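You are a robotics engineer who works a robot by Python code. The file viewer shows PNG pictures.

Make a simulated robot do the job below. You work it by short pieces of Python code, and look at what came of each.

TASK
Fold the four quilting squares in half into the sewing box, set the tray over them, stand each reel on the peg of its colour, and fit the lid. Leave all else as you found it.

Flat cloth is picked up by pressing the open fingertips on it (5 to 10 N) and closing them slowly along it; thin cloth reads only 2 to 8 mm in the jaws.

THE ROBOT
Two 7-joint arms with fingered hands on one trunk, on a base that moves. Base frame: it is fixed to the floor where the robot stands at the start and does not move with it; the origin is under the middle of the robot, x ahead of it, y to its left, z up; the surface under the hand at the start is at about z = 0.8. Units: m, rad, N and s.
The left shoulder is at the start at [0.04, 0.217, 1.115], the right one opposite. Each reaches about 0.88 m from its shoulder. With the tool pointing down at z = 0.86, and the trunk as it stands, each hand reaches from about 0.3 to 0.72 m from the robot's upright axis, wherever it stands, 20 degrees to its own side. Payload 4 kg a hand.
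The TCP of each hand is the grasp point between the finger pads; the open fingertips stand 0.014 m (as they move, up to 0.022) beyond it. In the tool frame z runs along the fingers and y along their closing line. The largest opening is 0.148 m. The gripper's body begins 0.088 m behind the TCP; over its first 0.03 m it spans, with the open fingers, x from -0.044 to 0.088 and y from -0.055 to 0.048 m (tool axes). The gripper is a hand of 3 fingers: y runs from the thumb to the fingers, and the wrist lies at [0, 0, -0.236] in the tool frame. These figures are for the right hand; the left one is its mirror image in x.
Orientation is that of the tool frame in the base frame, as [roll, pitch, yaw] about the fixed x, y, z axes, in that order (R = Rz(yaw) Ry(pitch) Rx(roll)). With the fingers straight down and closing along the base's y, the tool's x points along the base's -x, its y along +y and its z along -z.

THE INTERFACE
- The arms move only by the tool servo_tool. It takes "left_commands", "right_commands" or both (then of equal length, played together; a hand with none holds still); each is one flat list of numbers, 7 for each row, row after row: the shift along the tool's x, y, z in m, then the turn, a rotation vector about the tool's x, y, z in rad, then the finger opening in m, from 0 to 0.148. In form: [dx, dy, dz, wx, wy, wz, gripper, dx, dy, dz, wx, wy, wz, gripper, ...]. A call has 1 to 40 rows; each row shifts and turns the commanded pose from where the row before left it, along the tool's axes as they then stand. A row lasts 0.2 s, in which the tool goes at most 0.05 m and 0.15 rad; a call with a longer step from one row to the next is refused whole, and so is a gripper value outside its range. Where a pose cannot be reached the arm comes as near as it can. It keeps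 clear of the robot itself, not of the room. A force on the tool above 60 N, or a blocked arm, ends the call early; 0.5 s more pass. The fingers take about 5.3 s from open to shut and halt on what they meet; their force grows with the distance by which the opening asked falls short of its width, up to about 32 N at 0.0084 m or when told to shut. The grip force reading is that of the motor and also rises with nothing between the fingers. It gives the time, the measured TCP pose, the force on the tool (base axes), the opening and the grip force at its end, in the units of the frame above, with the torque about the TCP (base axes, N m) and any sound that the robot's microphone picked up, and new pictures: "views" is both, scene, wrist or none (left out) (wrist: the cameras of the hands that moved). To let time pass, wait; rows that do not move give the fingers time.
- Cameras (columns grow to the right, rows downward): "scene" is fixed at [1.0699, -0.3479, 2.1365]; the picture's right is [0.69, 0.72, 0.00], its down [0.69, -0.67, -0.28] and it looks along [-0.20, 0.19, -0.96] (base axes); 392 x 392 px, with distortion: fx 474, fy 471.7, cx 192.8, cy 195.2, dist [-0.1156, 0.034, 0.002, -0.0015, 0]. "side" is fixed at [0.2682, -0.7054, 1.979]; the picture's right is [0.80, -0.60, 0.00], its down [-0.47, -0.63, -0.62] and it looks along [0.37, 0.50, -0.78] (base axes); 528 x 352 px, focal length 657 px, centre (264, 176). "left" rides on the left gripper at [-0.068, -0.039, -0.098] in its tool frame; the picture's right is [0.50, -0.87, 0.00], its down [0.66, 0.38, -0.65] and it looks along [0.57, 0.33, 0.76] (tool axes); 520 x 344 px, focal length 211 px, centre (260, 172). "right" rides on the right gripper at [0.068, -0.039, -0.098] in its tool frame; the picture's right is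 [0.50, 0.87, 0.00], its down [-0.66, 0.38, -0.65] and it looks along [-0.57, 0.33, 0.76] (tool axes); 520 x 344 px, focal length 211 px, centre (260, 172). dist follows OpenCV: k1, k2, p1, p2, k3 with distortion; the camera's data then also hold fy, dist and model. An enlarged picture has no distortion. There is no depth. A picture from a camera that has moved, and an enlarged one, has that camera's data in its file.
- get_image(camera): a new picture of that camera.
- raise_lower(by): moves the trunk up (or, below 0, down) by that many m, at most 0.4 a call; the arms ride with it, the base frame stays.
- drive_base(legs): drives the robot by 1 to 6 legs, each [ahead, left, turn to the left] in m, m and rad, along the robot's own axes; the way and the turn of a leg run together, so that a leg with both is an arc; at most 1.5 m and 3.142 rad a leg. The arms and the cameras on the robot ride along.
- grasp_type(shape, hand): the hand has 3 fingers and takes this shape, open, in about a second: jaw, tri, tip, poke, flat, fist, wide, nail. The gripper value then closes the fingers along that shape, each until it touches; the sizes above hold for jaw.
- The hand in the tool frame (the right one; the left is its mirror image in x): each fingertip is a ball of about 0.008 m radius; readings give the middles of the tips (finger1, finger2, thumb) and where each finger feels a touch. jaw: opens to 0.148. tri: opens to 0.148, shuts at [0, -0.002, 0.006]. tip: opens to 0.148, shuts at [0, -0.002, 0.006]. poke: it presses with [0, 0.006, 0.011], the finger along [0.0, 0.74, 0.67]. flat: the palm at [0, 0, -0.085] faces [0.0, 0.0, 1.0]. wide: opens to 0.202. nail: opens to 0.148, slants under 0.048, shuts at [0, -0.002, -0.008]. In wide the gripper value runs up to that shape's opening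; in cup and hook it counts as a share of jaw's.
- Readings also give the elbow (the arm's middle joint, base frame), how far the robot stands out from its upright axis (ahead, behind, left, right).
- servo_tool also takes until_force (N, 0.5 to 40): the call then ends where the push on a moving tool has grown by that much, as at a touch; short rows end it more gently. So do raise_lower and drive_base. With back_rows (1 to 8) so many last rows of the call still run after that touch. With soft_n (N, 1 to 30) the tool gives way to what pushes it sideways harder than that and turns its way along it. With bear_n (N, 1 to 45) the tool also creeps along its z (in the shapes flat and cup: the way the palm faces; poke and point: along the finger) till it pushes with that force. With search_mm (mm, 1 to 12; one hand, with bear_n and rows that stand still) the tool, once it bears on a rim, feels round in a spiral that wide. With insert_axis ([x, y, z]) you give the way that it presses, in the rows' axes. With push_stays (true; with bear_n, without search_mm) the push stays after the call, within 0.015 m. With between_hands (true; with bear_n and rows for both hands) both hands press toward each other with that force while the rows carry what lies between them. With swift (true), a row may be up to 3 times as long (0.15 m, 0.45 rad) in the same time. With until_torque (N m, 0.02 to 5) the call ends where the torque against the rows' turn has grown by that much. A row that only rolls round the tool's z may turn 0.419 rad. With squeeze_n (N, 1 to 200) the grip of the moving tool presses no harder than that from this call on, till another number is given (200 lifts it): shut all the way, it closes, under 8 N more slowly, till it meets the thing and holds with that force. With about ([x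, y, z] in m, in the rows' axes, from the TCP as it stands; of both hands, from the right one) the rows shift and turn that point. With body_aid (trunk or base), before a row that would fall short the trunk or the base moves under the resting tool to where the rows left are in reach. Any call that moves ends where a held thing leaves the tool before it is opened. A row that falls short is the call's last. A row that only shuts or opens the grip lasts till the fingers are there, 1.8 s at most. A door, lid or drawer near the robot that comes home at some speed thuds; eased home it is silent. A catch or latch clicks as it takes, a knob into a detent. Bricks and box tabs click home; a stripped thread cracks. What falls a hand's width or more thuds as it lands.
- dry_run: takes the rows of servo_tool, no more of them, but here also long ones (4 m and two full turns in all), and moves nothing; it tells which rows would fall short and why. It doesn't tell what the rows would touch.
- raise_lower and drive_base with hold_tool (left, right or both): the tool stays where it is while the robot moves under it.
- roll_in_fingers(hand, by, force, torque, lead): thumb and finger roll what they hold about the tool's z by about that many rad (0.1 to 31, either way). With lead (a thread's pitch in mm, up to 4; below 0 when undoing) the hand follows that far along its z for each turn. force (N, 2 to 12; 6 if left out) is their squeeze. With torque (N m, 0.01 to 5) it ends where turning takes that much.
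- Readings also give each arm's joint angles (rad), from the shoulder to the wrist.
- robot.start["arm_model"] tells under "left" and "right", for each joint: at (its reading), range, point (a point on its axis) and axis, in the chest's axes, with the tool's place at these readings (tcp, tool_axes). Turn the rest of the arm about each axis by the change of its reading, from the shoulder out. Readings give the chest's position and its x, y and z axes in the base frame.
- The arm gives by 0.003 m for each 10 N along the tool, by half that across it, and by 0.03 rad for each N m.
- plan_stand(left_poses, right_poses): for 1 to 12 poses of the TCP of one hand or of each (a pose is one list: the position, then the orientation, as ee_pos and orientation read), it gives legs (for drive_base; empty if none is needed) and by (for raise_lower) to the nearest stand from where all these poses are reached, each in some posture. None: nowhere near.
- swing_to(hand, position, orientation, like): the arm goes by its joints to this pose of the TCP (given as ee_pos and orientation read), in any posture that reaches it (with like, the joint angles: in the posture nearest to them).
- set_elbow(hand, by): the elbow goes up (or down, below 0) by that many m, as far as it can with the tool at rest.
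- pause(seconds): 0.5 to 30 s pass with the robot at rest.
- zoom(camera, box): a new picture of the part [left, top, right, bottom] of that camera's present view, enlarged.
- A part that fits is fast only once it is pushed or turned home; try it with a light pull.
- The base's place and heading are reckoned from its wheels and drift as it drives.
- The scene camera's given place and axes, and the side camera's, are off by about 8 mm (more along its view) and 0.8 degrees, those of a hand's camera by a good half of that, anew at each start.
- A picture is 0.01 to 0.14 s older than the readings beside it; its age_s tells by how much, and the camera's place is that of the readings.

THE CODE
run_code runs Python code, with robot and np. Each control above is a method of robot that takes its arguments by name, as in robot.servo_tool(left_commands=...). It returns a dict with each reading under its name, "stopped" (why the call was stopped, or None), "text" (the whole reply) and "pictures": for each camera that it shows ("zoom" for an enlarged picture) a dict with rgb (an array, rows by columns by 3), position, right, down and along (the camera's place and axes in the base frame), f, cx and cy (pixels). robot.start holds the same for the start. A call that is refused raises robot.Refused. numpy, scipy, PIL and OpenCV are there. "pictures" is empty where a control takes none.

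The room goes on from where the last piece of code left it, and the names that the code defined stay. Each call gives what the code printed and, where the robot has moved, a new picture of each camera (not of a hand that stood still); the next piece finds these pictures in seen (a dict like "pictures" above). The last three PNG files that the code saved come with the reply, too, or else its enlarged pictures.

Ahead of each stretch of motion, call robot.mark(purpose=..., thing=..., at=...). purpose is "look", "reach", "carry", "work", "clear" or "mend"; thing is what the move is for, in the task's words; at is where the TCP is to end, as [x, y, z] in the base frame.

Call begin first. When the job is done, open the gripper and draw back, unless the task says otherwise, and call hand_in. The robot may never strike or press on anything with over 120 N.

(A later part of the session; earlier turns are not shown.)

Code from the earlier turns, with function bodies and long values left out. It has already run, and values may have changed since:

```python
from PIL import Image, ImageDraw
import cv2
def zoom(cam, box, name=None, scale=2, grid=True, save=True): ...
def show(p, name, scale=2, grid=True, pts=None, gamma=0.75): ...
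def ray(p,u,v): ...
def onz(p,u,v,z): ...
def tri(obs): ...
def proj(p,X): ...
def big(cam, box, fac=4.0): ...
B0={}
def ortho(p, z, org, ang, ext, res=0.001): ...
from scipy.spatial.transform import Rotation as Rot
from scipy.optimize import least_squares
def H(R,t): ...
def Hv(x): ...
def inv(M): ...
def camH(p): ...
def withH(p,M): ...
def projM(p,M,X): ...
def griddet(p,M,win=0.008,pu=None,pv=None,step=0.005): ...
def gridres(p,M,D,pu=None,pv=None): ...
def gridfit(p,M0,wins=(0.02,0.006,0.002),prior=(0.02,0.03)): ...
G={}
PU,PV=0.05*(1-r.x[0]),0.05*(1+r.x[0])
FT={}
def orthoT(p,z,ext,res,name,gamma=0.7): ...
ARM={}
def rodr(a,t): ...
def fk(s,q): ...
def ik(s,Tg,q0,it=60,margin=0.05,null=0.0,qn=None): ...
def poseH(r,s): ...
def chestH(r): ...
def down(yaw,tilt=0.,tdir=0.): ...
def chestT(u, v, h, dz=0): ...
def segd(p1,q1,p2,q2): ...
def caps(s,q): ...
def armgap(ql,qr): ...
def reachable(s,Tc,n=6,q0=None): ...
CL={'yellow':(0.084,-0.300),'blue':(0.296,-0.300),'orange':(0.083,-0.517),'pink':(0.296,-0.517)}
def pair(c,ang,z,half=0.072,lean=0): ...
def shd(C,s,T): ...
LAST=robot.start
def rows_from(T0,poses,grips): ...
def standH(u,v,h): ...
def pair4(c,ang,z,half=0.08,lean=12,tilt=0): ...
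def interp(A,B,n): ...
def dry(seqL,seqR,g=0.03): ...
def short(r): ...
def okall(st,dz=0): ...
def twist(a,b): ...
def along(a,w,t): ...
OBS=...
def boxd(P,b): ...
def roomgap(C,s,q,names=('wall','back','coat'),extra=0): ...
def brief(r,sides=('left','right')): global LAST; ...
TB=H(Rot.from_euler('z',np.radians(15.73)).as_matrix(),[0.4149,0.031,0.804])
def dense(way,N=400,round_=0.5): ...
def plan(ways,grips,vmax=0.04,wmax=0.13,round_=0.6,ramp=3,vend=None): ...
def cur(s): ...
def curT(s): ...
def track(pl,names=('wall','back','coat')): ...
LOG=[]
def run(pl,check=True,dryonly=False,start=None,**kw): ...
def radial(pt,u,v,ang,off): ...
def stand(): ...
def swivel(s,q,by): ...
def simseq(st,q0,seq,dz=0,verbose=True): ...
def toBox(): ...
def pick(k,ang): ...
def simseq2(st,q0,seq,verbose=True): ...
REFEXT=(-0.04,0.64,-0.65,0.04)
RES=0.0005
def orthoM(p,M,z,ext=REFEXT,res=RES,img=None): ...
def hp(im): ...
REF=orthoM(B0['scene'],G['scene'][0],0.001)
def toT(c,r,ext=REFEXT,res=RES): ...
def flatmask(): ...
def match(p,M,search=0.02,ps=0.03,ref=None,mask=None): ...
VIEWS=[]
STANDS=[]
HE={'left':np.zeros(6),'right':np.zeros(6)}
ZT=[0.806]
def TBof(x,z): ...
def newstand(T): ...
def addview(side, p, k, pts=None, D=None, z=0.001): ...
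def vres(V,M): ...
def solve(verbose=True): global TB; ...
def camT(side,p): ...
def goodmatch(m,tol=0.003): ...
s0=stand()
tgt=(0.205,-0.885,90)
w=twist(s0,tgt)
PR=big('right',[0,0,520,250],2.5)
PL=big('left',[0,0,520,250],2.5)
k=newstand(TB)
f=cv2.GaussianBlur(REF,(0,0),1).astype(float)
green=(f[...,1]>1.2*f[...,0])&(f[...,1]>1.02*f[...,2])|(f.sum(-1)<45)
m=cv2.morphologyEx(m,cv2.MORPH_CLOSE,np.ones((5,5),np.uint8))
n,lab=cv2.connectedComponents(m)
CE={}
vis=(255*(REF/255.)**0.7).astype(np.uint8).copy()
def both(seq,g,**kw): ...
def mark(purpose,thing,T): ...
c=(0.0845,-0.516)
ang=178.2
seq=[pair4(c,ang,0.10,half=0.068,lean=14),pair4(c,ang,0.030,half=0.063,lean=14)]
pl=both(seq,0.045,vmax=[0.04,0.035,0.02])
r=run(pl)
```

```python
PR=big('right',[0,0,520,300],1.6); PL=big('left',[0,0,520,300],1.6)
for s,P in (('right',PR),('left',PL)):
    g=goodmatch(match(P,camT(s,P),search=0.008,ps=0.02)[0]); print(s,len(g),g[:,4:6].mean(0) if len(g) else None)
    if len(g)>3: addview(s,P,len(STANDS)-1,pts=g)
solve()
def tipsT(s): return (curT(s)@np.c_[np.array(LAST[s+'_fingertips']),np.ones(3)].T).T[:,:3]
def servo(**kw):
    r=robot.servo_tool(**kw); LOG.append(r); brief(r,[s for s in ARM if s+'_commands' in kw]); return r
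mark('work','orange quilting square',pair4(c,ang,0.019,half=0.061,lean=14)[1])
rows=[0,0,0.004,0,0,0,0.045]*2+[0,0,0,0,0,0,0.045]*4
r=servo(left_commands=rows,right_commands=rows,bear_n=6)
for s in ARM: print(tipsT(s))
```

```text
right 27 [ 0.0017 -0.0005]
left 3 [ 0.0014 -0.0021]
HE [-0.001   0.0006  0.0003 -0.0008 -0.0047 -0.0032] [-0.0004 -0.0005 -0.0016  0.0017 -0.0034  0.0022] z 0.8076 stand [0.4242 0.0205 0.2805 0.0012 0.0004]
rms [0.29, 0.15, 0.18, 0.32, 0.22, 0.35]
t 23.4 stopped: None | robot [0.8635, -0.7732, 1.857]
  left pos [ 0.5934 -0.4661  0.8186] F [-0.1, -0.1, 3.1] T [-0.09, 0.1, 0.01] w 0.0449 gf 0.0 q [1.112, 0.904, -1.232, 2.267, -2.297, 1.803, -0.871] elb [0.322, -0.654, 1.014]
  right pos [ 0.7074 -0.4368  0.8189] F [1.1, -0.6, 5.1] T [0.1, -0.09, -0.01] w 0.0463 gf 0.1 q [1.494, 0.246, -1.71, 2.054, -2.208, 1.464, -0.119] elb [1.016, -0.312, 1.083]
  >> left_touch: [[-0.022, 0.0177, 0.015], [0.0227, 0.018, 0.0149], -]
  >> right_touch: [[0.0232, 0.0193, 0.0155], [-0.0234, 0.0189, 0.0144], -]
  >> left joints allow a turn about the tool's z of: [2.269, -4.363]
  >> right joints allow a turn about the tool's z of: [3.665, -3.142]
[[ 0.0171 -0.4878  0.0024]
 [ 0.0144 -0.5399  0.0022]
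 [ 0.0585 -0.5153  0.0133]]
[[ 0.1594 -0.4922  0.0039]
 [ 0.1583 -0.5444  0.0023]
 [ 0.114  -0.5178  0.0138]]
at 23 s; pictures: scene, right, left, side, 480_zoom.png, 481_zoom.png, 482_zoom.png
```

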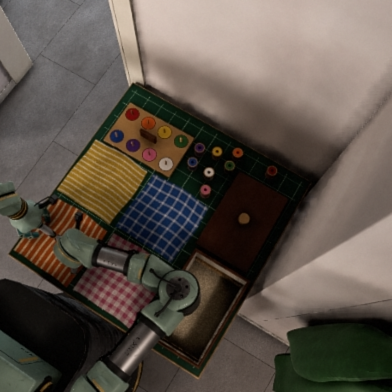

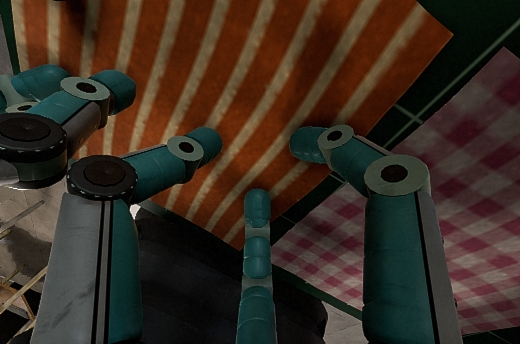

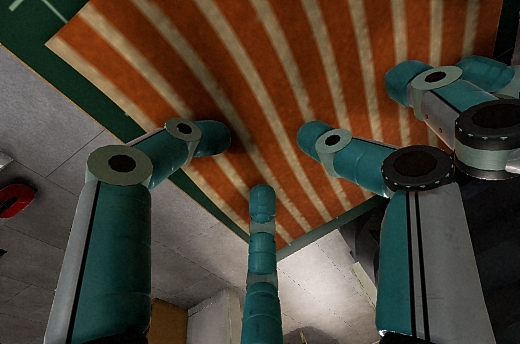

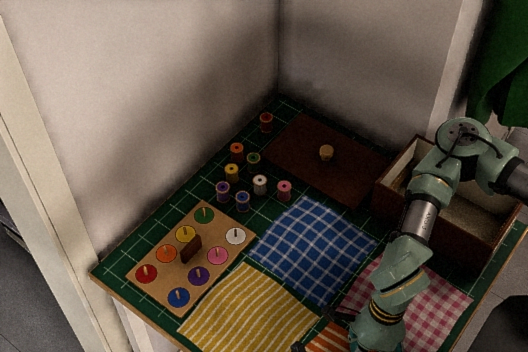

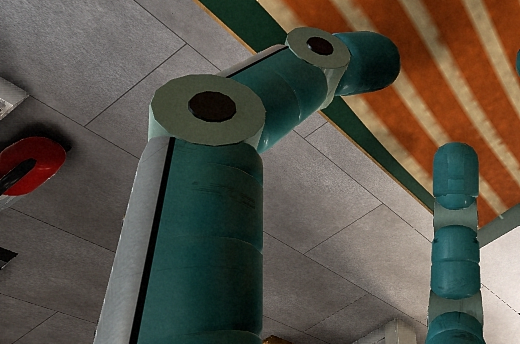

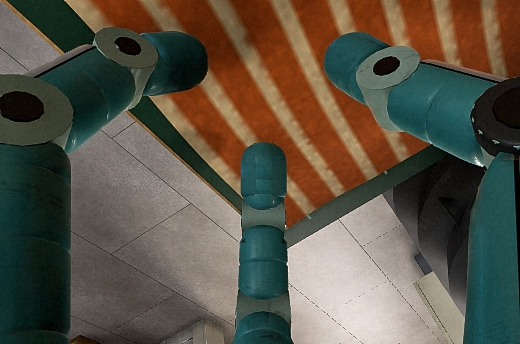

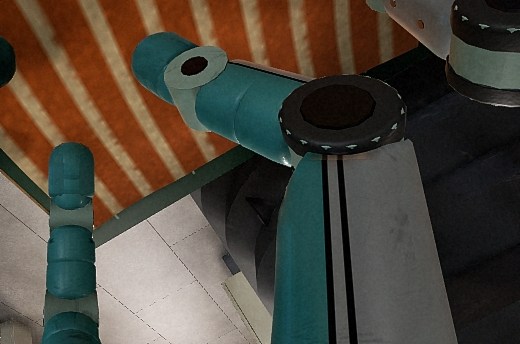

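```python
TOUCH=[]
for s in ARM:
    tp=(cur(s)@np.c_[np.array(LAST[s+'_fingertips']),np.ones(3)].T).T[:2,2]; TOUCH+=list(tp-0.008)
print(TOUCH)
def pinchrows(w0=0.045,n_still=2):
    rows=[0,0,0,0,0,0,w0]*n_still; w=w0
    while w>0.0165:
        w-=0.004; rows+=[0,0.001,0,0,0,0,round(w,4)]
    rows+=[0,0.001,0,0,0,0,0.0]*2+[0,0,0,0,0,0,0.0]*3
    return rows
rows=pinchrows()
r=servo(left_commands=rows,right_commands=rows,bear_n=7)
for s in ARM: print(tipsT(s),r[s+'_fingertips'])
```

```text
[np.float64(0.8013830636759437), np.float64(0.8011261503015815), np.float64(0.8027832200929954), np.float64(0.8011852661408656)]
t 27.0 stopped: None | robot [0.8635, -0.7732, 1.857]
  left pos [ 0.5841 -0.4672  0.8173] F [-2.8, -0.5, 11.4] T [0.02, 0.19, 0.04] w 0.005 gf 0.0 q [1.105, 0.93, -1.227, 2.262, -2.29, 1.785, -0.895] elb [0.318, -0.663, 1.016]
  right pos [ 0.7163 -0.4346  0.8174] F [3.1, -0.3, 9.1] T [0.07, -0.07, -0.02] w 0.0022 gf 0.1 q [1.492, 0.272, -1.716, 2.072, -2.211, 1.459, -0.126] elb [1.026, -0.311, 1.082]
  >> left_touch: [[-0.0029, 0.0017, 0.013], [0.0012, 0.0027, 0.0133], -]
  >> right_touch: [[0.0026, 0.002, 0.0135], [-0.0014, 0.0018, 0.0136], -]
  >> left joints allow a turn about the tool's z of: [2.269, -4.363]
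  >> right joints allow a turn about the tool's z of: [3.665, -3.142]
[[ 0.0209 -0.5058  0.0027]
 [ 0.0192 -0.5186  0.0019]
 [ 0.0396 -0.5131  0.0089]] [[-0.0071, -0.0001, 0.008], [0.0057, 0.0014, 0.0083], [-0.0004, -0.0199, 0.0065]]
[[ 0.1529 -0.5123  0.0029]
 [ 0.1523 -0.5239  0.0034]
 [ 0.1358 -0.5172  0.0099]] [[0.0058, -0.0001, 0.0079], [-0.0058, -0.0005, 0.0075], [0.0004, -0.0183, 0.0051]]
at 27 s; pictures: scene, right, left, side
```

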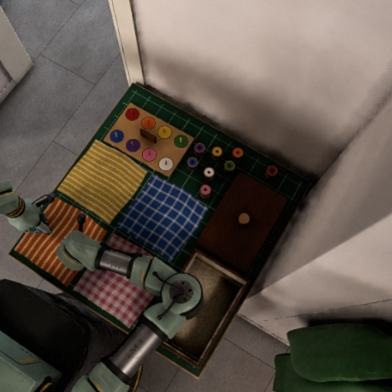

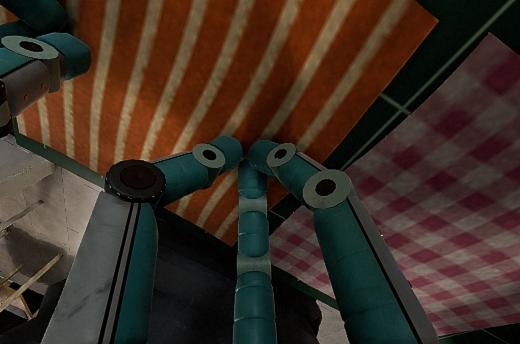

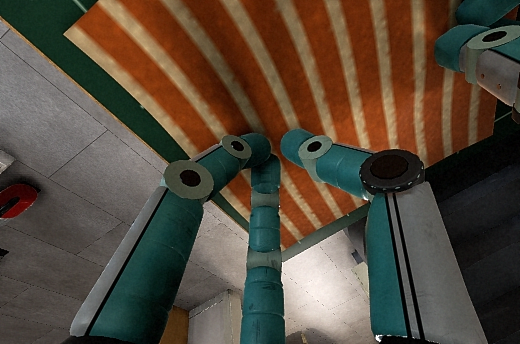

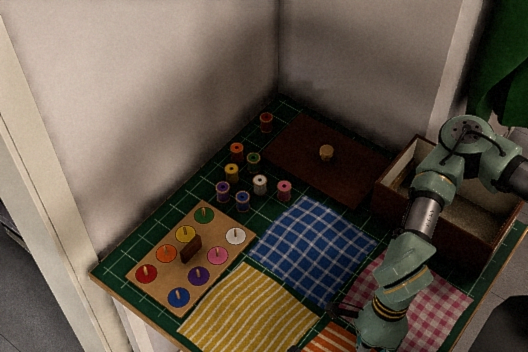

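```python
print(LAST['text'])
PR=big('right',[0,0,520,300],2); PL=big('left',[0,0,520,300],2)
p=zoom('left',[190,90,340,210],'a',grid=False); p=zoom('right',[180,90,330,210],'b',grid=False)
ext=(-0.04,0.24,-0.65,-0.38)
def zT(z): return z-ZT[0]
ims=[orthoM(P,camT(s,P),-0.006,ext) for s,P in (('left',PL),('right',PR))]+[orthoM(B0['scene'],G['scene'][0],0.001,ext)]
Image.fromarray((255*(np.hstack(ims)/255.)**0.6).astype(np.uint8)).save('c.png')
```

```text
time: 27.0
left_ee_pos: [0.5841, -0.4672, 0.8173]
left_orientation: [-2.897, 0.007, -1.321]
left_wrist_force: [-2.8, -0.5, 11.4]
left_mean force: [-1.48, 0.39, 10.03]
left_wrist_torque: [0.02, 0.19, 0.04]
left_grip_width: 0.005
left_gripper_force: 0.0
left_shape: jaw
left_fingertips: [[-0.0071, -0.0001, 0.008], [0.0057, 0.0014, 0.0083], [-0.0004, -0.0199, 0.0065]]
left_touch: [[-0.0029, 0.0017, 0.013], [0.0012, 0.0027, 0.0133], -]
left_joint angles: [1.105, 0.93, -1.227, 2.262, -2.29, 1.785, -0.895]
left_elbow: [0.318, -0.663, 1.016]
right_ee_pos: [0.7163, -0.4346, 0.8174]
right_orientation: [-2.901, 0.0, 1.819]
right_wrist_force: [3.1, -0.3, 9.1]
right_mean force: [1.94, -0.25, 9.63]
right_wrist_torque: [0.07, -0.07, -0.02]
right_grip_width: 0.0022
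right_gripper_force: 0.1
right_shape: jaw
right_fingertips: [[0.0058, -0.0001, 0.0079], [-0.0058, -0.0005, 0.0075], [0.0004, -0.0183, 0.0051]]
right_touch: [[0.0026, 0.002, 0.0135], [-0.0014, 0.0018, 0.0136], -]
right_joint angles: [1.492, 0.272, -1.716, 2.072, -2.211, 1.459, -0.126]
right_elbow: [1.026, -0.311, 1.082]
left joints allow a turn about the tool's z of: [2.269, -4.363]
right joints allow a turn about the tool's z of: [3.665, -3.142]
trunk travel left (down, up): [-0.285, 0.221]
robot x, y, heading: [0.8635, -0.7732, 1.857]
stands out: [0.47, 0.28, 0.56, 0.35]
chest position: [0.8617, -0.7706, 1.114]
chest axes: [[-0.2814, 0.9596, -0.0027], [-0.9596, -0.2814, -0.0008], [-0.0015, 0.0023, 1.0]]
at 27 s; pictures: a.png, b.png, c.png
```

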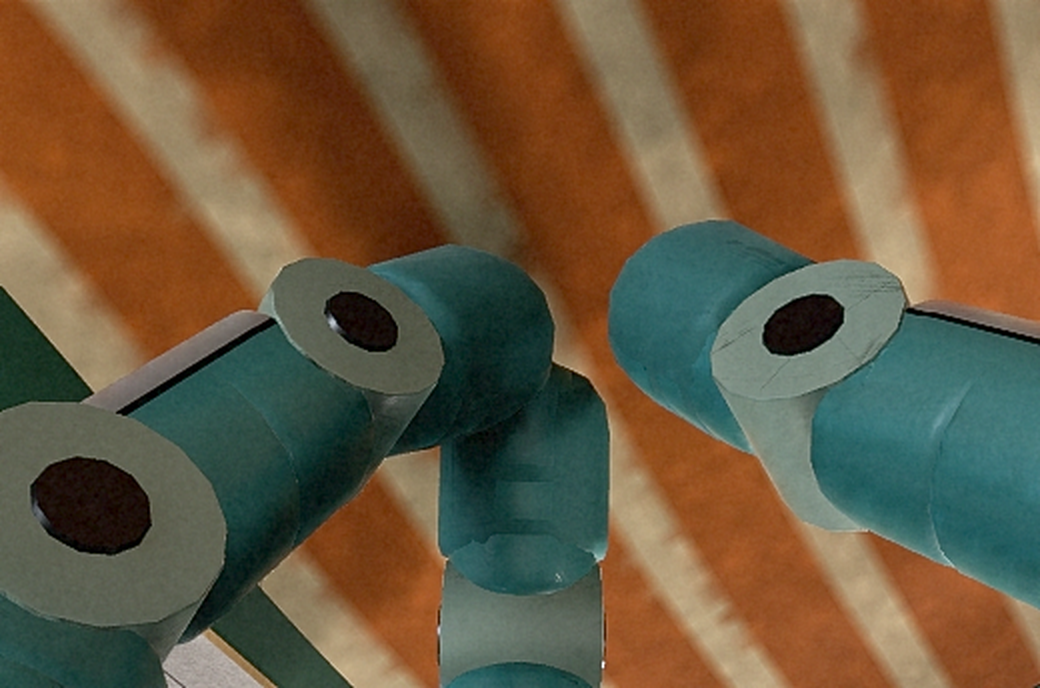

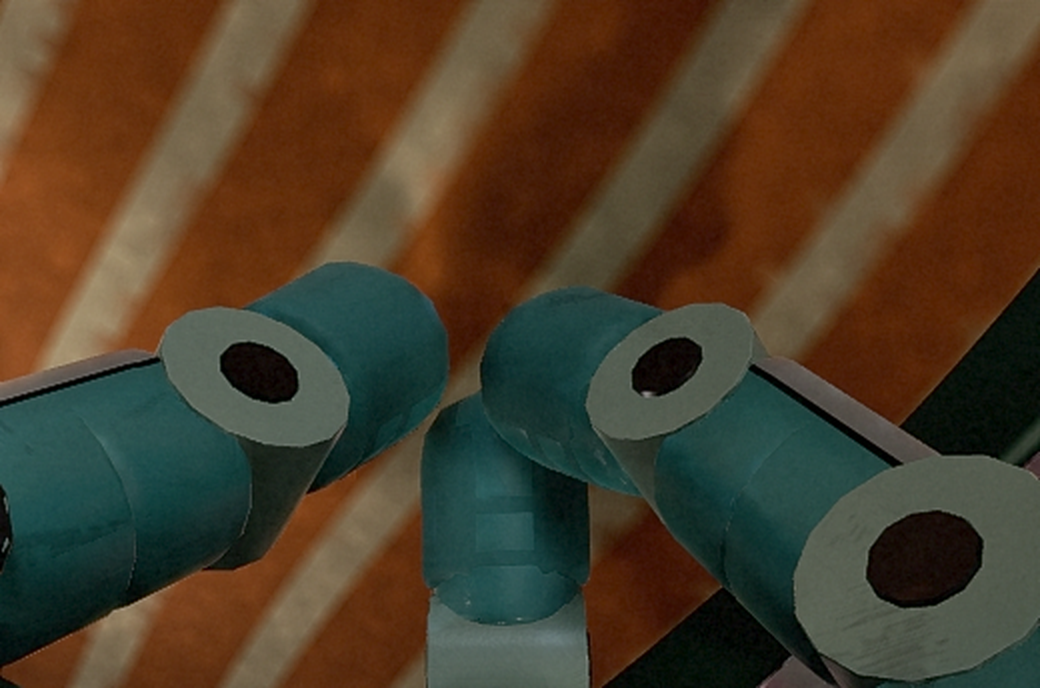

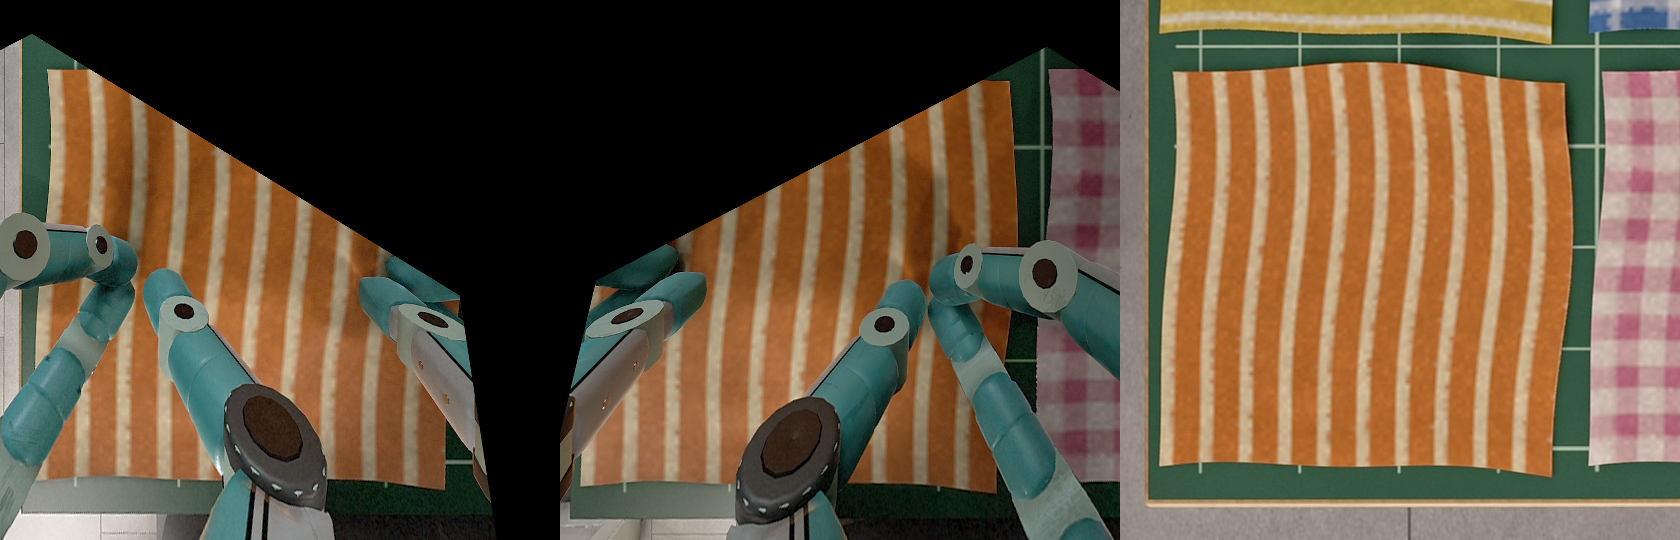

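```python
r=robot.pause(seconds=0.5); brief(r)
for s in ARM: print(r[s+'_fingertips'])
# scale test
def solve_s(zprior=None):
    ns=len(STANDS); x0=np.r_[HE['left'],HE['right'],ZT[0],np.concatenate(STANDS),1.0]
    def f(x):
        he={'left':x[:6],'right':x[6:12]}; r=[x[0:3]/0.003,x[3:6]/0.006,x[6:9]/0.003,x[9:12]/0.006,[(x[-1]-1)/0.03]]
        Ts=[inv(TBof(x[13+5*k:18+5*k],x[12])) for k in range(ns)]
        for k in range(ns): r+= [x[16+5*k:18+5*k]/0.002]
        for V in VIEWS:
            M=Ts[V['k']]@V['C']@Hv(he[V['side']]); M[:3,3]/=x[-1]
            e=vres(V,M); e=e/np.sqrt(1+np.abs(e)/0.002); r.append(e/0.0004*np.sqrt(8/max(len(e),30)))
        if zprior: r.append([(x[12]-zprior)/0.001])
        return np.concatenate(r)
    r=least_squares(f,x0,x_scale=0.003); print('cost',r.cost,'HE',r.x[:12],'z',r.x[12],'s',r.x[-1]); return r.x
solve_s(); xs=solve_s(0.800)
```

```text
t 27.5 stopped: None | robot [0.8635, -0.7733, 1.857]
  left pos [ 0.5841 -0.4672  0.8173] F [-2.4, -0.6, 11.3] T [0.06, 0.12, 0.05] w 0.0 gf 0.1 q [1.105, 0.93, -1.229, 2.262, -2.29, 1.785, -0.895] elb [0.318, -0.663, 1.016]
  right pos [ 0.7159 -0.4346  0.8176] F [1.2, -0.6, 9.6] T [0.02, -0.05, -0.01] w 0.0 gf 0.1 q [1.492, 0.272, -1.714, 2.07, -2.211, 1.459, -0.126] elb [1.026, -0.311, 1.082]
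  >> left_touch: [[-0.0024, 0.0006, 0.0131], [0.0013, 0.0021, 0.0127], -]
  >> right_touch: [[0.0016, 0.0006, 0.0124], [-0.0019, 0.0003, 0.0127], -]
[[-0.0071, -0.0001, 0.008], [0.0057, 0.0014, 0.0083], [0.0004, -0.013, 0.0051]]
[[0.0058, -0.0001, 0.0079], [-0.0058, -0.0005, 0.0075], [0.0001, -0.0118, 0.0071]]
cost 4.4728879665911885 HE [-0.0007  0.001   0.0005 -0.0005 -0.004  -0.0043 -0.0001 -0.0005 -0.0004  0.0003 -0.0009  0.0016] z 0.8051666469516484 s 1.0070092262274424
cost 6.455689274890529 HE [-0.0013 -0.0007  0.0034  0.     -0.0044 -0.0048  0.0003 -0.0026  0.0027  0.0004 -0.0002  0.0012] z 0.8007670721836493 s 1.0086109592566075
at 28 s; pictures: scene, left, side
```

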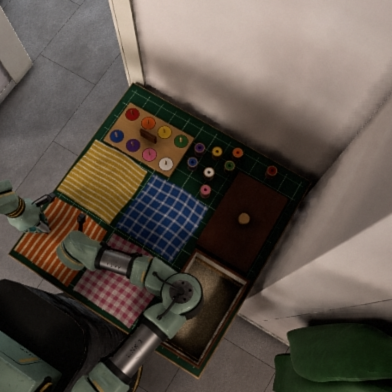

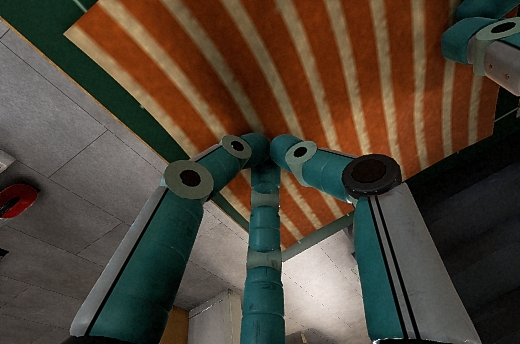

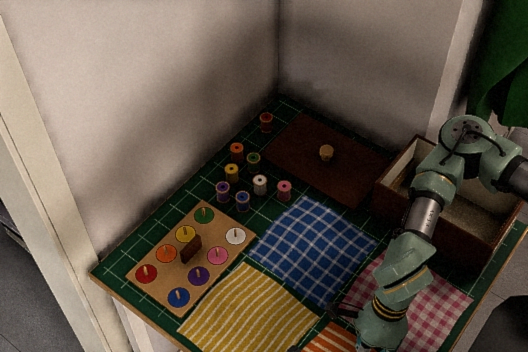

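```python
def tipcrops(items,he=None,R=0.008,half=0.016,out='tips.png'):
    rows=[]
    for s,P,T,tips in items:
        Ct=inv(T)@camH(P)@Hv((he or HE)[s]); row=[]
        for t in tips:
            uv=projM(P,Ct,t)[0]; d=(np.array(t)-Ct[:3,3]); dist=np.linalg.norm(d); d/=dist
            a=np.cross(d,Ct[:3,1]); a/=-np.linalg.norm(a); b=np.cross(d,a)
            g=np.linspace(-half,half,320); U,V=np.meshgrid(g,g)
            X=np.array(t)+U[...,None]*a+V[...,None]*b; m=projM(P,Ct,X.reshape(-1,3)).reshape(320,320,2).astype(np.float32)-0.5
            im=cv2.remap(P['rgb'],m[...,0],m[...,1],cv2.INTER_CUBIC); im=(255*(im/255.)**0.6).astype(np.uint8).copy()
            cv2.circle(im,(160,160),int(R/half*160),(255,255,0),1); cv2.drawMarker(im,(160,160),(255,0,0),cv2.MARKER_CROSS,8); row.append(im)
        rows.append(np.hstack(row))
    Image.fromarray(np.vstack(rows)).save(out)
S0=robot.start
items=[(s,B0[s],poseH(S0,s),S0[s+'_fingertips']) for s in ('right','left')]
tipcrops(items,he={'left':np.zeros(6),'right':np.zeros(6)})
```

```text
at 28 s; pictures: tips.png
```

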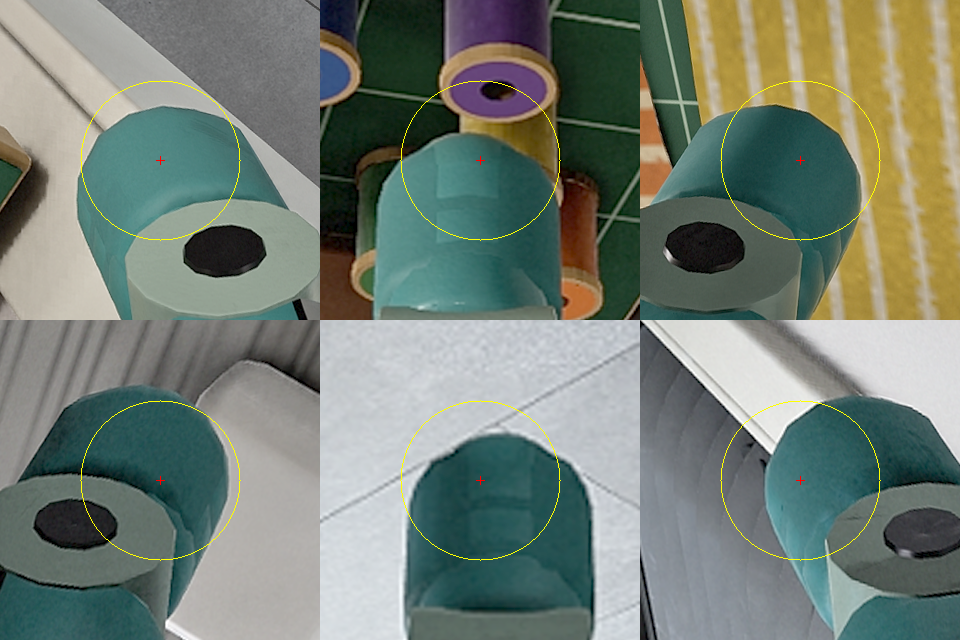

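```python
TIPOBS=[]
obs={'right':[(170,198),(149,225),(129,197)],'left':[(136,158),(181,205),(218,168)]}
for s,P,T,tips in items:
    Ct=inv(T)@camH(P)
    for t,(x,y) in zip(tips,obs[s]):
        d=np.array(t)-Ct[:3,3]; d/=np.linalg.norm(d); a=np.cross(d,Ct[:3,1]); a/=-np.linalg.norm(a); b=np.cross(d,a)
        X=np.array(t)+(x-160)*1e-4*a+(y-160)*1e-4*b; dc=(X-Ct[:3,3])@Ct[:3,:3]
        TIPOBS.append((s,Ct,np.array(t),dc/np.linalg.norm(dc)))
def tipres(he,dv):
    r=[]
    for s,Ct,t,dc in TIPOBS:
        M=Ct@Hv(he[s]); e=t*[1,1,0]/np.linalg.norm(t[:2]); X=t+dv[0]*e+[0,0,dv[1]]
        q=(X-M[:3,3])@M[:3,:3]; r+=list((q-dc*(q@dc))/0.0008)
    return np.r_[r,dv/0.003]
SCL=[1.0]; DV=np.zeros(2)
def solve(verbose=True,fit_scale=False):
    global TB,DV
    ns=len(STANDS); x0=np.r_[HE['left'],HE['right'],ZT[0],np.concatenate(STANDS),DV,1.0]
    def f(x):
        he={'left':x[:6],'right':x[6:12]}; sc=x[-1] if fit_scale else 1.0
        r=[x[0:3]/0.004,x[3:6]/0.006,x[6:9]/0.004,x[9:12]/0.006,[(x[-1]-1)/0.03,(x[12]-0.8)/0.0008],tipres(he,x[-3:-1])]
        Ts=[inv(TBof(x[13+5*k:18+5*k],x[12])) for k in range(ns)]
        for k in range(ns): r+= [x[16+5*k:18+5*k]/0.002,(x[13+5*k:16+5*k]-x0[13+5*k:16+5*k])/0.1]
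        for V in VIEWS:
            M=Ts[V['k']]@V['C']@Hv(he[V['side']]); M[:3,3]/=sc
            e=vres(V,M); e=e/np.sqrt(1+np.abs(e)/0.002); r.append(e/0.0004*np.sqrt(8/max(len(e),30)))
        return np.concatenate(r)
    r=least_squares(f,x0,x_scale=0.003); x=r.x
    HE['left'],HE['right'],ZT[0],DV=x[:6],x[6:12],x[12],x[-3:-1]
    for k in range(ns): STANDS[k]=x[13+5*k:18+5*k]
    TB=TBof(STANDS[-1],ZT[0])
    if verbose:
        print('cost',round(r.cost,1),'HE',HE['left'],HE['right'],'z',round(ZT[0],4),'DV',DV,'scale',round(x[-1],4),'stand',STANDS[-1])
        print('rms',[round(float(np.sqrt(np.mean(vres(V,inv(TBof(STANDS[V['k']],ZT[0]))@V['C']@Hv(HE[V['side']]))**2)))*1000,2) for V in VIEWS])
    return x[-1]
sc=solve(fit_scale=True); print(tipres(HE,DV)*0.8); solve()
```

```text
cost 8.2 HE [-0.0014 -0.0005  0.0046  0.0049 -0.005  -0.0059] [ 0.001  -0.0037  0.0027  0.0007  0.0003  0.0004] z 0.8003 DV [ 0.0003 -0.0017] scale 1.0076 stand [ 0.4214  0.0228  0.2834  0.0008 -0.0001]
rms [2.02, 3.18, 3.19, 3.36, 3.02, 3.14]
[ 0.5789 -0.3005 -0.5125  0.0813 -0.3542  0.1174 -0.3806  0.1981 -0.2146  0.582   0.0166  0.4239 -0.0863 -0.0825  0.0271 -0.0545  0.3757  0.1861  0.0853
 -0.4572]
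cost 14.8 HE [-0.0009 -0.0018  0.0059  0.0049 -0.0085 -0.0063] [ 0.0015 -0.0047  0.0035  0.0027 -0.0032  0.0008] z 0.8006 DV [0.0006 0.0002] scale 1.0 stand [0.4233 0.0206 0.2823 0.0014 0.0007]
rms [0.31, 0.16, 0.18, 0.36, 0.14, 0.33]
at 28 s; pictures: none, as the robot has not moved
```

```python
sc=1.0076
PU*=sc; PV*=sc
for k in G: G[k][0][:3,3]*=sc
for V in VIEWS: V['R'][:,3]*=sc
REF=orthoM(B0['scene'],G['scene'][0],0.001)
FT={k:v*sc for k,v in FT.items()}
CE={k:{a:b*sc for a,b in v.items()} for k,v in CE.items()}
CL={k:np.mean([v[a] for a in ('left','right','near','far')],0) for k,v in CE.items()}
for n in ('table','box'): OBS[n]=(np.array(OBS[n][0])*sc,np.array(OBS[n][1])*sc)
solve(); print(CL, stand(), CE['orange'])
for s in ARM: print(tipsT(s))
def lay1(c,ang,z,half,side,lean=0,across=0,tilt=0):
    """thumb across the fold (on the side ang-90), cameras outward. across: shift toward the fingers' side"""
    d=np.array([np.cos(np.radians(ang)),np.sin(np.radians(ang)),0]); n=np.array([-d[1],d[0],0])
    sg=1 if side=='left' else -1
    Rt=Rot.from_rotvec(-np.radians(tilt)*d).as_matrix()
    return H(Rt@down(ang,lean,ang+180 if side=='left' else ang),np.array([c[0],c[1],z])+sg*half*d+across*n)
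c=(CE['orange']['left']+CE['orange']['right'])/2; ang=178.2
seq=[(curT('left')@H(np.eye(3),[0,0,-0.035]),curT('right')@H(np.eye(3),[0,0,-0.03])),
     (lay1(c,ang,0.07,0.11,'left',lean=10,across=0.01),lay1(c,ang,0.05,0.056,'right',across=0.013)),
     (lay1(c,ang,0.06,0.105,'left',lean=10,across=0.01),lay1(c,ang,0.026,0.053,'right',across=0.013))]
print(seq[-1][1])
ways={'left':[cur('left')]+[TB@x[0] for x in seq],'right':[cur('right')]+[TB@x[1] for x in seq]}
pl=plan(ways,{'left':[0,0.02,0.06,0.06],'right':[0,0.02,0.09,0.09]},vmax=[0.02,0.03,0.03,0.02],round_=0.4)
print(track(pl,('coat','box'))); run(pl,dryonly=True)
```

```text
cost 8.2 HE [-0.0014 -0.0005  0.0046  0.0049 -0.005  -0.0059] [ 0.001  -0.0037  0.0028  0.0007  0.0003  0.0004] z 0.8003 DV [ 0.0003 -0.0017] scale 1.0 stand [ 0.4214  0.0228  0.2834  0.0008 -0.0001]
rms [0.24, 0.14, 0.1, 0.14, 0.16, 0.22]
{'yellow': array([ 0.0836, -0.3008]), 'blue': array([ 0.2995, -0.3009]), 'orange': array([ 0.0835, -0.5187]), 'pink': array([ 0.2994, -0.5184])} (np.float64(0.20177651858330076), np.float64(-0.8886075569321217), np.float64(90.16067918395345)) {'corners': array([[-0.0139, -0.4189],
       [-0.0209, -0.6174],
       [ 0.1776, -0.6235],
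       [ 0.1841, -0.425 ]]), 'left': array([-0.0174, -0.5182]), 'near': array([ 0.0783, -0.6184]), 'right': array([ 0.1877, -0.5242]), 'far': array([ 0.0854, -0.4139])}
[[ 0.0215 -0.5089  0.0097]
 [ 0.0196 -0.5216  0.009 ]
 [ 0.033  -0.5168  0.0157]]
[[ 0.1531 -0.5156  0.0101]
 [ 0.1524 -0.5272  0.0106]
 [ 0.1417 -0.5209  0.0137]]
[[ 0.9995 -0.0314  0.      0.1377]
 [-0.0314 -0.9995  0.     -0.5358]
 [ 0.      0.     -1.      0.026 ]
 [ 0.      0.      0.      1.    ]]
{'left': (array([ 1.02,  0.96, -0.96,  2.3 , -2.37,  2.13,  0.47]), array([-0.3  , -0.645,  0.211]), {'coat': 0.694, 'box': 0.385}), 'right': (array([ 1.41,  0.07, -1.58,  1.92, -2.38,  1.97,  1.24]), array([ 0.413, -0.488,  0.255]), {'coat': 0.198, 'box': 0.079})}
DRY 17 rows: every row is in reach
at 28 s; pictures: scene, side
```

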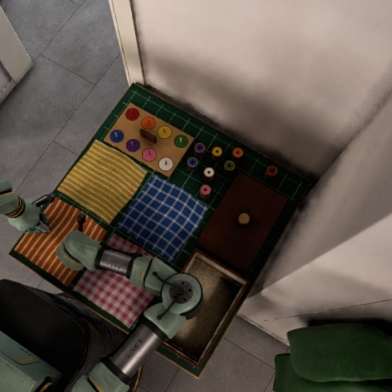

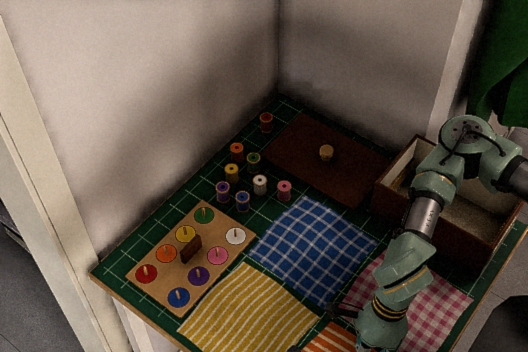

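```python
mark('mend','orange quilting square',seq[-1][1])
up=H(np.eye(3),[0,0,0.028])
pl=both([(up@curT('left'),up@curT('right'))],0.0,vmax=0.012,ramp=2)
r=run(pl)
for s in ARM: print(r[s+'_fingertips'])
```

```text
4 rows
t 29.0 stopped: None | robot [0.8635, -0.7732, 1.857]
  left pos [ 0.5845 -0.4682  0.8404] F [0.3, -0.8, -0.4] T [0.12, 0.04, 0.05] w 0.0 gf 2.7 q [1.159, 0.932, -1.208, 2.281, -2.244, 1.833, -0.892] elb [0.316, -0.658, 1.028]
  right pos [ 0.7155 -0.4345  0.8412] F [-0.7, -0.3, -0.6] T [0.04, -0.08, -0.01] w 0.0 gf 3.1 q [1.536, 0.274, -1.681, 2.087, -2.164, 1.487, -0.129] elb [1.026, -0.309, 1.099]
  >> left joints allow a turn about the tool's z of: [2.269, -4.363]
  >> right joints allow a turn about the tool's z of: [3.665, -3.142]
[[-0.0068, 0.0039, 0.0072], [0.0057, 0.0051, 0.0075], [0.0003, -0.006, 0.0054]]
[[0.0064, 0.0035, 0.0071], [-0.007, 0.0036, 0.0069], [-0.0001, -0.0066, 0.0056]]
at 29 s; pictures: scene, right, left, side
```

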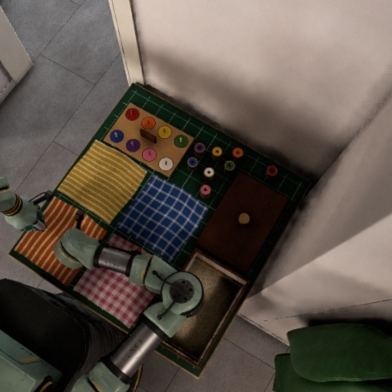

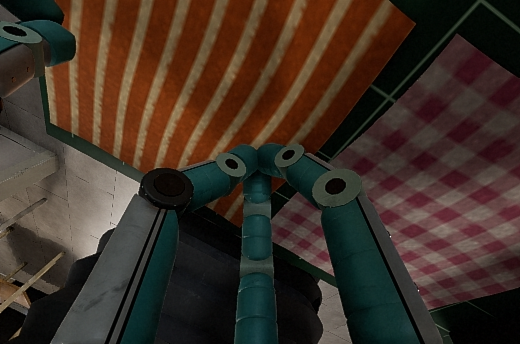

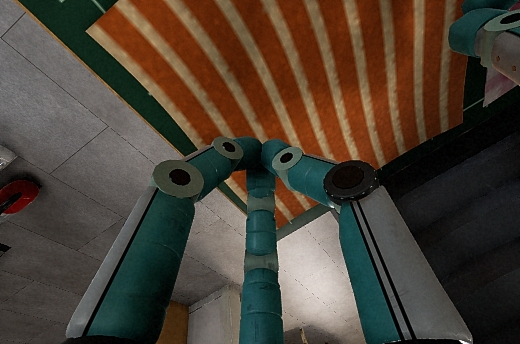

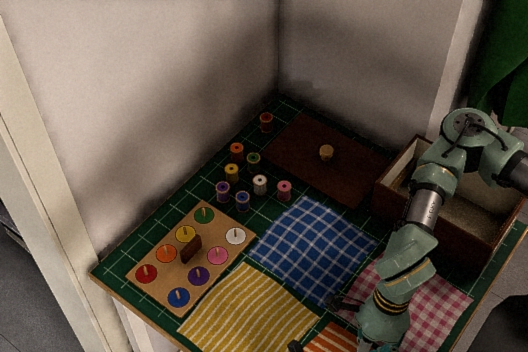

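```python
ways={'left':[cur('left')]+[TB@x[0] for x in seq[1:]],'right':[cur('right')]+[TB@x[1] for x in seq[1:]]}
pl=plan(ways,{'left':0.06,'right':0.09},vmax=[0.03,0.03,0.02],wmax=0.12,round_=0.4)
r=run(pl)
rows=[0,0,0.004,0,0,0,0.09]*2+[0,0,0,0,0,0,0.09]*4
r=servo(right_commands=rows,bear_n=7)
print(tipsT('right'),r['right_fingertips'])
```

```text
16 rows
t 32.7 stopped: None | robot [0.8635, -0.7732, 1.857]
  left pos [ 0.55   -0.4895  0.8603] F [0.3, 0.6, 0.0] T [-0.11, 0.06, -0.01] w 0.0596 gf 0.1 q [1.038, 0.965, -0.965, 2.323, -2.361, 2.128, 0.496] elb [0.312, -0.679, 1.014]
  right pos [ 0.7039 -0.4533  0.8261] F [0.2, 0.0, 0.0] T [0.0, 0.03, 0.01] w 0.09 gf 0.0 q [1.415, 0.072, -1.58, 1.95, -2.374, 1.967, 1.262] elb [0.954, -0.328, 1.058]
  >> left joints allow a turn about the tool's z of: [3.665, -2.967]
  >> right joints allow a turn about the tool's z of: [2.094, -4.538]
t 34.1 stopped: None | robot [0.8635, -0.7732, 1.857]
  right pos [ 0.7034 -0.4536  0.8149] F [0.4, 0.1, 6.6] T [-0.13, 0.04, 0.0] w 0.0894 gf 0.1 q [1.395, 0.072, -1.593, 1.939, -2.386, 1.948, 1.26] elb [0.955, -0.329, 1.05]
  >> right_touch: [[0.0473, 0.0268, 0.0154], -, -]
  >> right joints allow a turn about the tool's z of: [2.094, -4.538]
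[[ 0.1829 -0.5636  0.0095]
 [ 0.0906 -0.5612  0.0093]
 [ 0.1387 -0.4835  0.0092]] [[0.0461, 0.0262, 0.0055], [-0.0462, 0.0262, 0.0059], [-0.0002, -0.0527, 0.0057]]
at 34 s; pictures: scene, right, left, side
```

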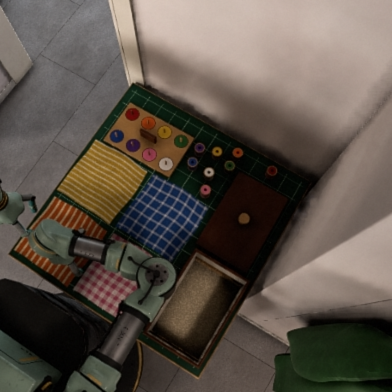

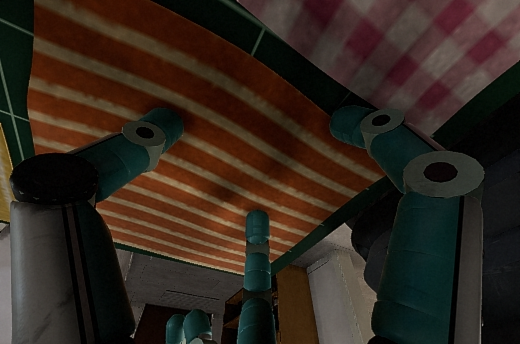

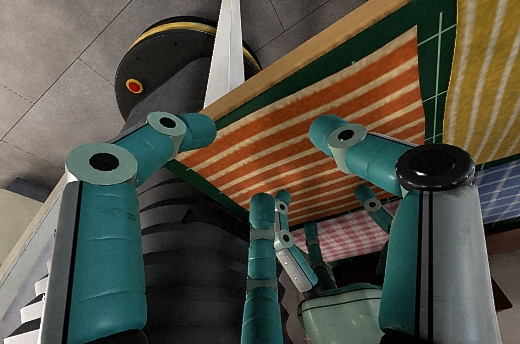

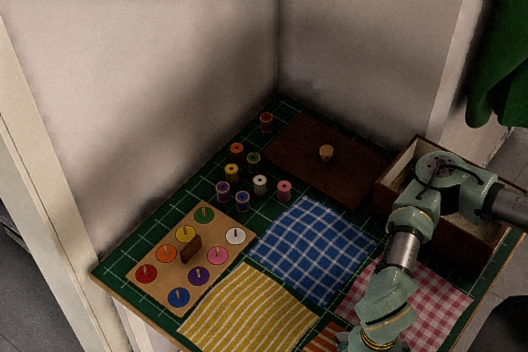

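```python
def look2(boxR=(100,40,420,260),boxL=(180,80,440,290)):
    zoom('right',boxR,'a',grid=False); zoom('left',boxL,'b',grid=False)
rows=[0,0,0,0,0,0,0.09]
for w in np.arange(0.0865,0.068,-0.0035): rows+=[0,0,0,0,0,0,round(float(w),4)]
r=servo(right_commands=rows,bear_n=8)
print(tipsT('right'),r['right_fingertips']); look2()
```

```text
t 40.2 stopped: None | robot [0.8635, -0.7732, 1.857]
  right pos [ 0.7033 -0.4522  0.8149] F [2.2, 3.6, 8.5] T [-0.29, 0.18, 0.01] w 0.0694 gf 0.0 q [1.395, 0.073, -1.595, 1.939, -2.388, 1.946, 1.262] elb [0.956, -0.329, 1.05]
  >> right_touch: [[0.0381, 0.0205, 0.0151], -, -]
  >> right joints allow a turn about the tool's z of: [2.094, -4.538]
[[ 0.1742 -0.5584  0.0104]
 [ 0.1025 -0.5538  0.0106]
 [ 0.1392 -0.4921  0.0088]] [[0.0371, 0.0225, 0.0045], [-0.0347, 0.02, 0.0046], [0.0002, -0.0428, 0.0063]]
at 40 s; pictures: scene, right, side, a.png, b.png
```

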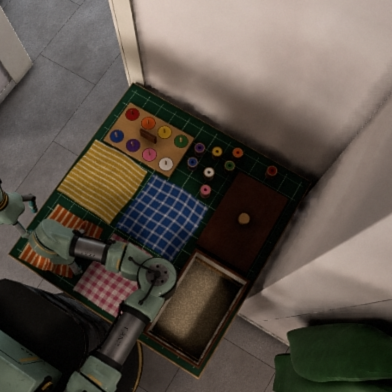

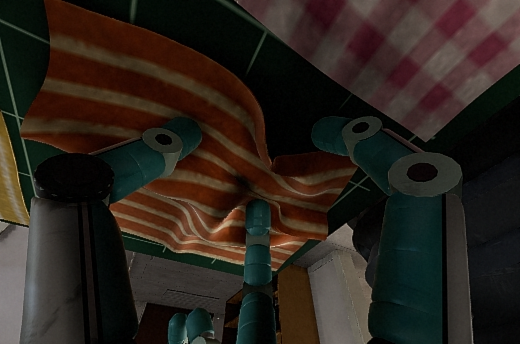

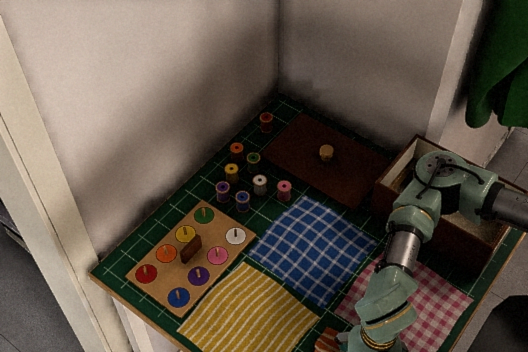

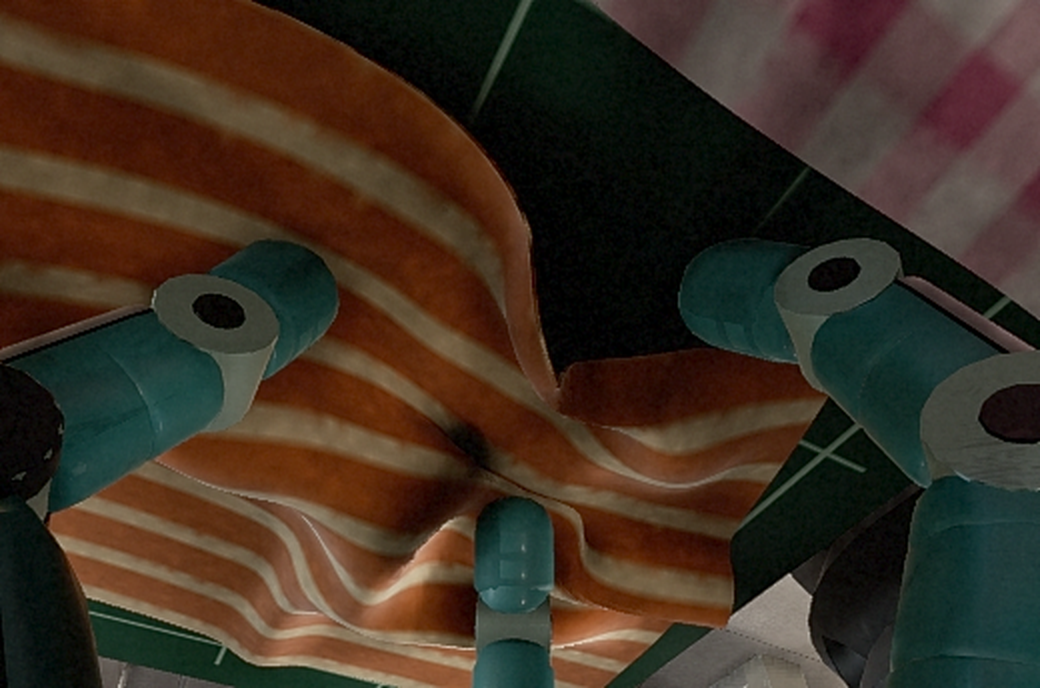

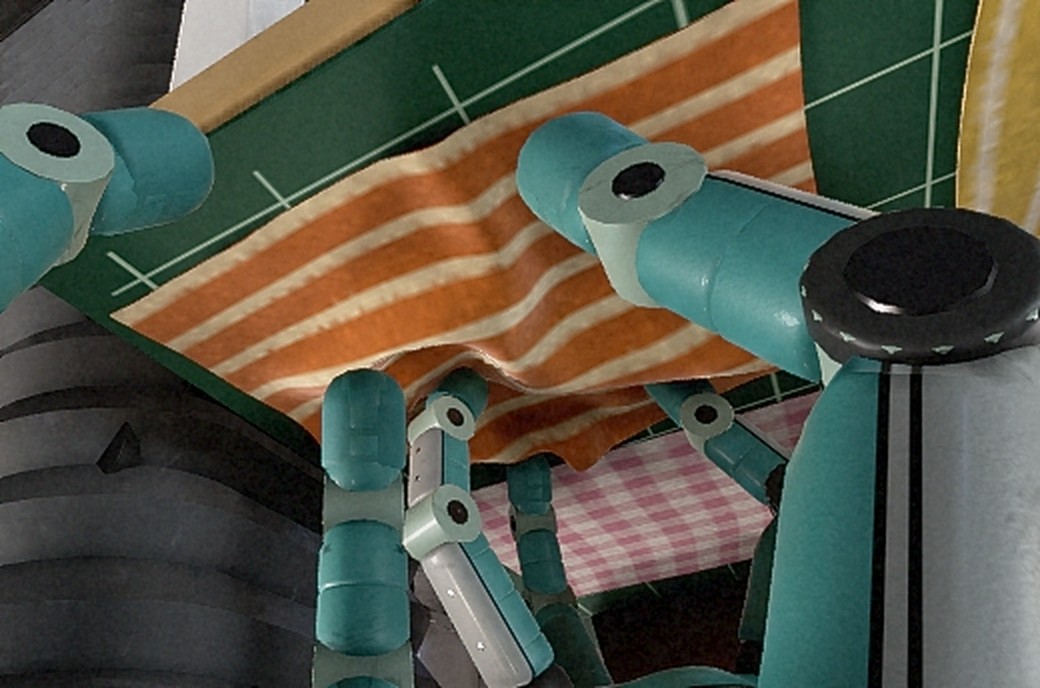

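```python
print(LAST['text'])
def orthos(ext,z=0.003,cams=('left','right','scene'),name='c.png',res=0.0005):
    ims=[]
    for s in cams:
        if s in ARM: P=big(s,[0,0,520,344],2); M=camT(s,P)
        else:
            C=withH(robot.start['pictures'][s],G[s][0]); cs=np.array([proj(C,[u,v,z]) for u in ext[:2] for v in ext[2:]]); W,Hh=(392,392) if s=='scene' else (528,352)
            P=big(s,[max(cs[:,0].min(),0),max(cs[:,1].min(),0),min(cs[:,0].max(),W),min(cs[:,1].max(),Hh)],4.5); M=G[s][0]
        im=orthoM(P,M,z,ext,res); im=(255*np.clip(im/max(np.percentile(im,99),60),0,1)**0.7).astype(np.uint8).copy()
        for u in np.arange(np.ceil(ext[0]/0.05)*0.05,ext[1],0.05): cv2.putText(im,f'{u:.2f}',(int((u-ext[0])/res),12),0,0.4,(255,255,0)); cv2.line(im,(int((u-ext[0])/res),0),(int((u-ext[0])/res),18),(255,255,0))
        for v in np.arange(np.ceil(ext[2]/0.05)*0.05,ext[3],0.05): cv2.putText(im,f'{v:.2f}',(2,int((ext[3]-v)/res)-2),0,0.4,(255,255,0)); cv2.line(im,(0,int((ext[3]-v)/res)),(18,int((ext[3]-v)/res)),(255,255,0))
        ims.append(im)
    Image.fromarray(np.hstack(ims)).save(name)
orthos((-0.04,0.24,-0.65,-0.38))
```

```text
time: 40.2
left_ee_pos: [0.5504, -0.4895, 0.8597]
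left_orientation: [3.14, -0.175, 0.253]
left_wrist_force: [0.3, 0.3, 0.1]
left_mean force: [0.23, 0.52, 0.22]
left_wrist_torque: [-0.05, 0.06, 0.02]
left_grip_width: 0.0596
left_gripper_force: 0.0
left_shape: jaw
left_fingertips: [[-0.0331, 0.019, 0.0065], [0.0332, 0.0181, 0.0062], [0.0, -0.038, 0.0059]]
left_joint angles: [1.035, 0.965, -0.965, 2.323, -2.363, 2.124, 0.496]
left_elbow: [0.312, -0.68, 1.013]
right_ee_pos: [0.7033, -0.4522, 0.8149]
right_orientation: [-3.14, 0.005, 0.255]
right_wrist_force: [2.2, 3.6, 8.5]
right_mean force: [1.0, 0.73, 7.28]
right_wrist_torque: [-0.29, 0.18, 0.01]
right_grip_width: 0.0694
right_gripper_force: 0.0
right_shape: jaw
right_fingertips: [[0.0371, 0.0225, 0.0045], [-0.0347, 0.02, 0.0046], [0.0002, -0.0428, 0.0063]]
right_touch: [[0.0381, 0.0205, 0.0151], -, -]
right_joint angles: [1.395, 0.073, -1.595, 1.939, -2.388, 1.946, 1.262]
right_elbow: [0.956, -0.329, 1.05]
right joints allow a turn about the tool's z of: [2.094, -4.538]
trunk travel left (down, up): [-0.285, 0.221]
robot x, y, heading: [0.8635, -0.7732, 1.857]
stands out: [0.47, 0.28, 0.58, 0.28]
chest position: [0.8609, -0.7695, 1.114]
chest axes: [[-0.2812, 0.9596, -0.0039], [-0.9596, -0.2812, -0.0012], [-0.0022, 0.0034, 1.0]]
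at 40 s; pictures: c.png
```

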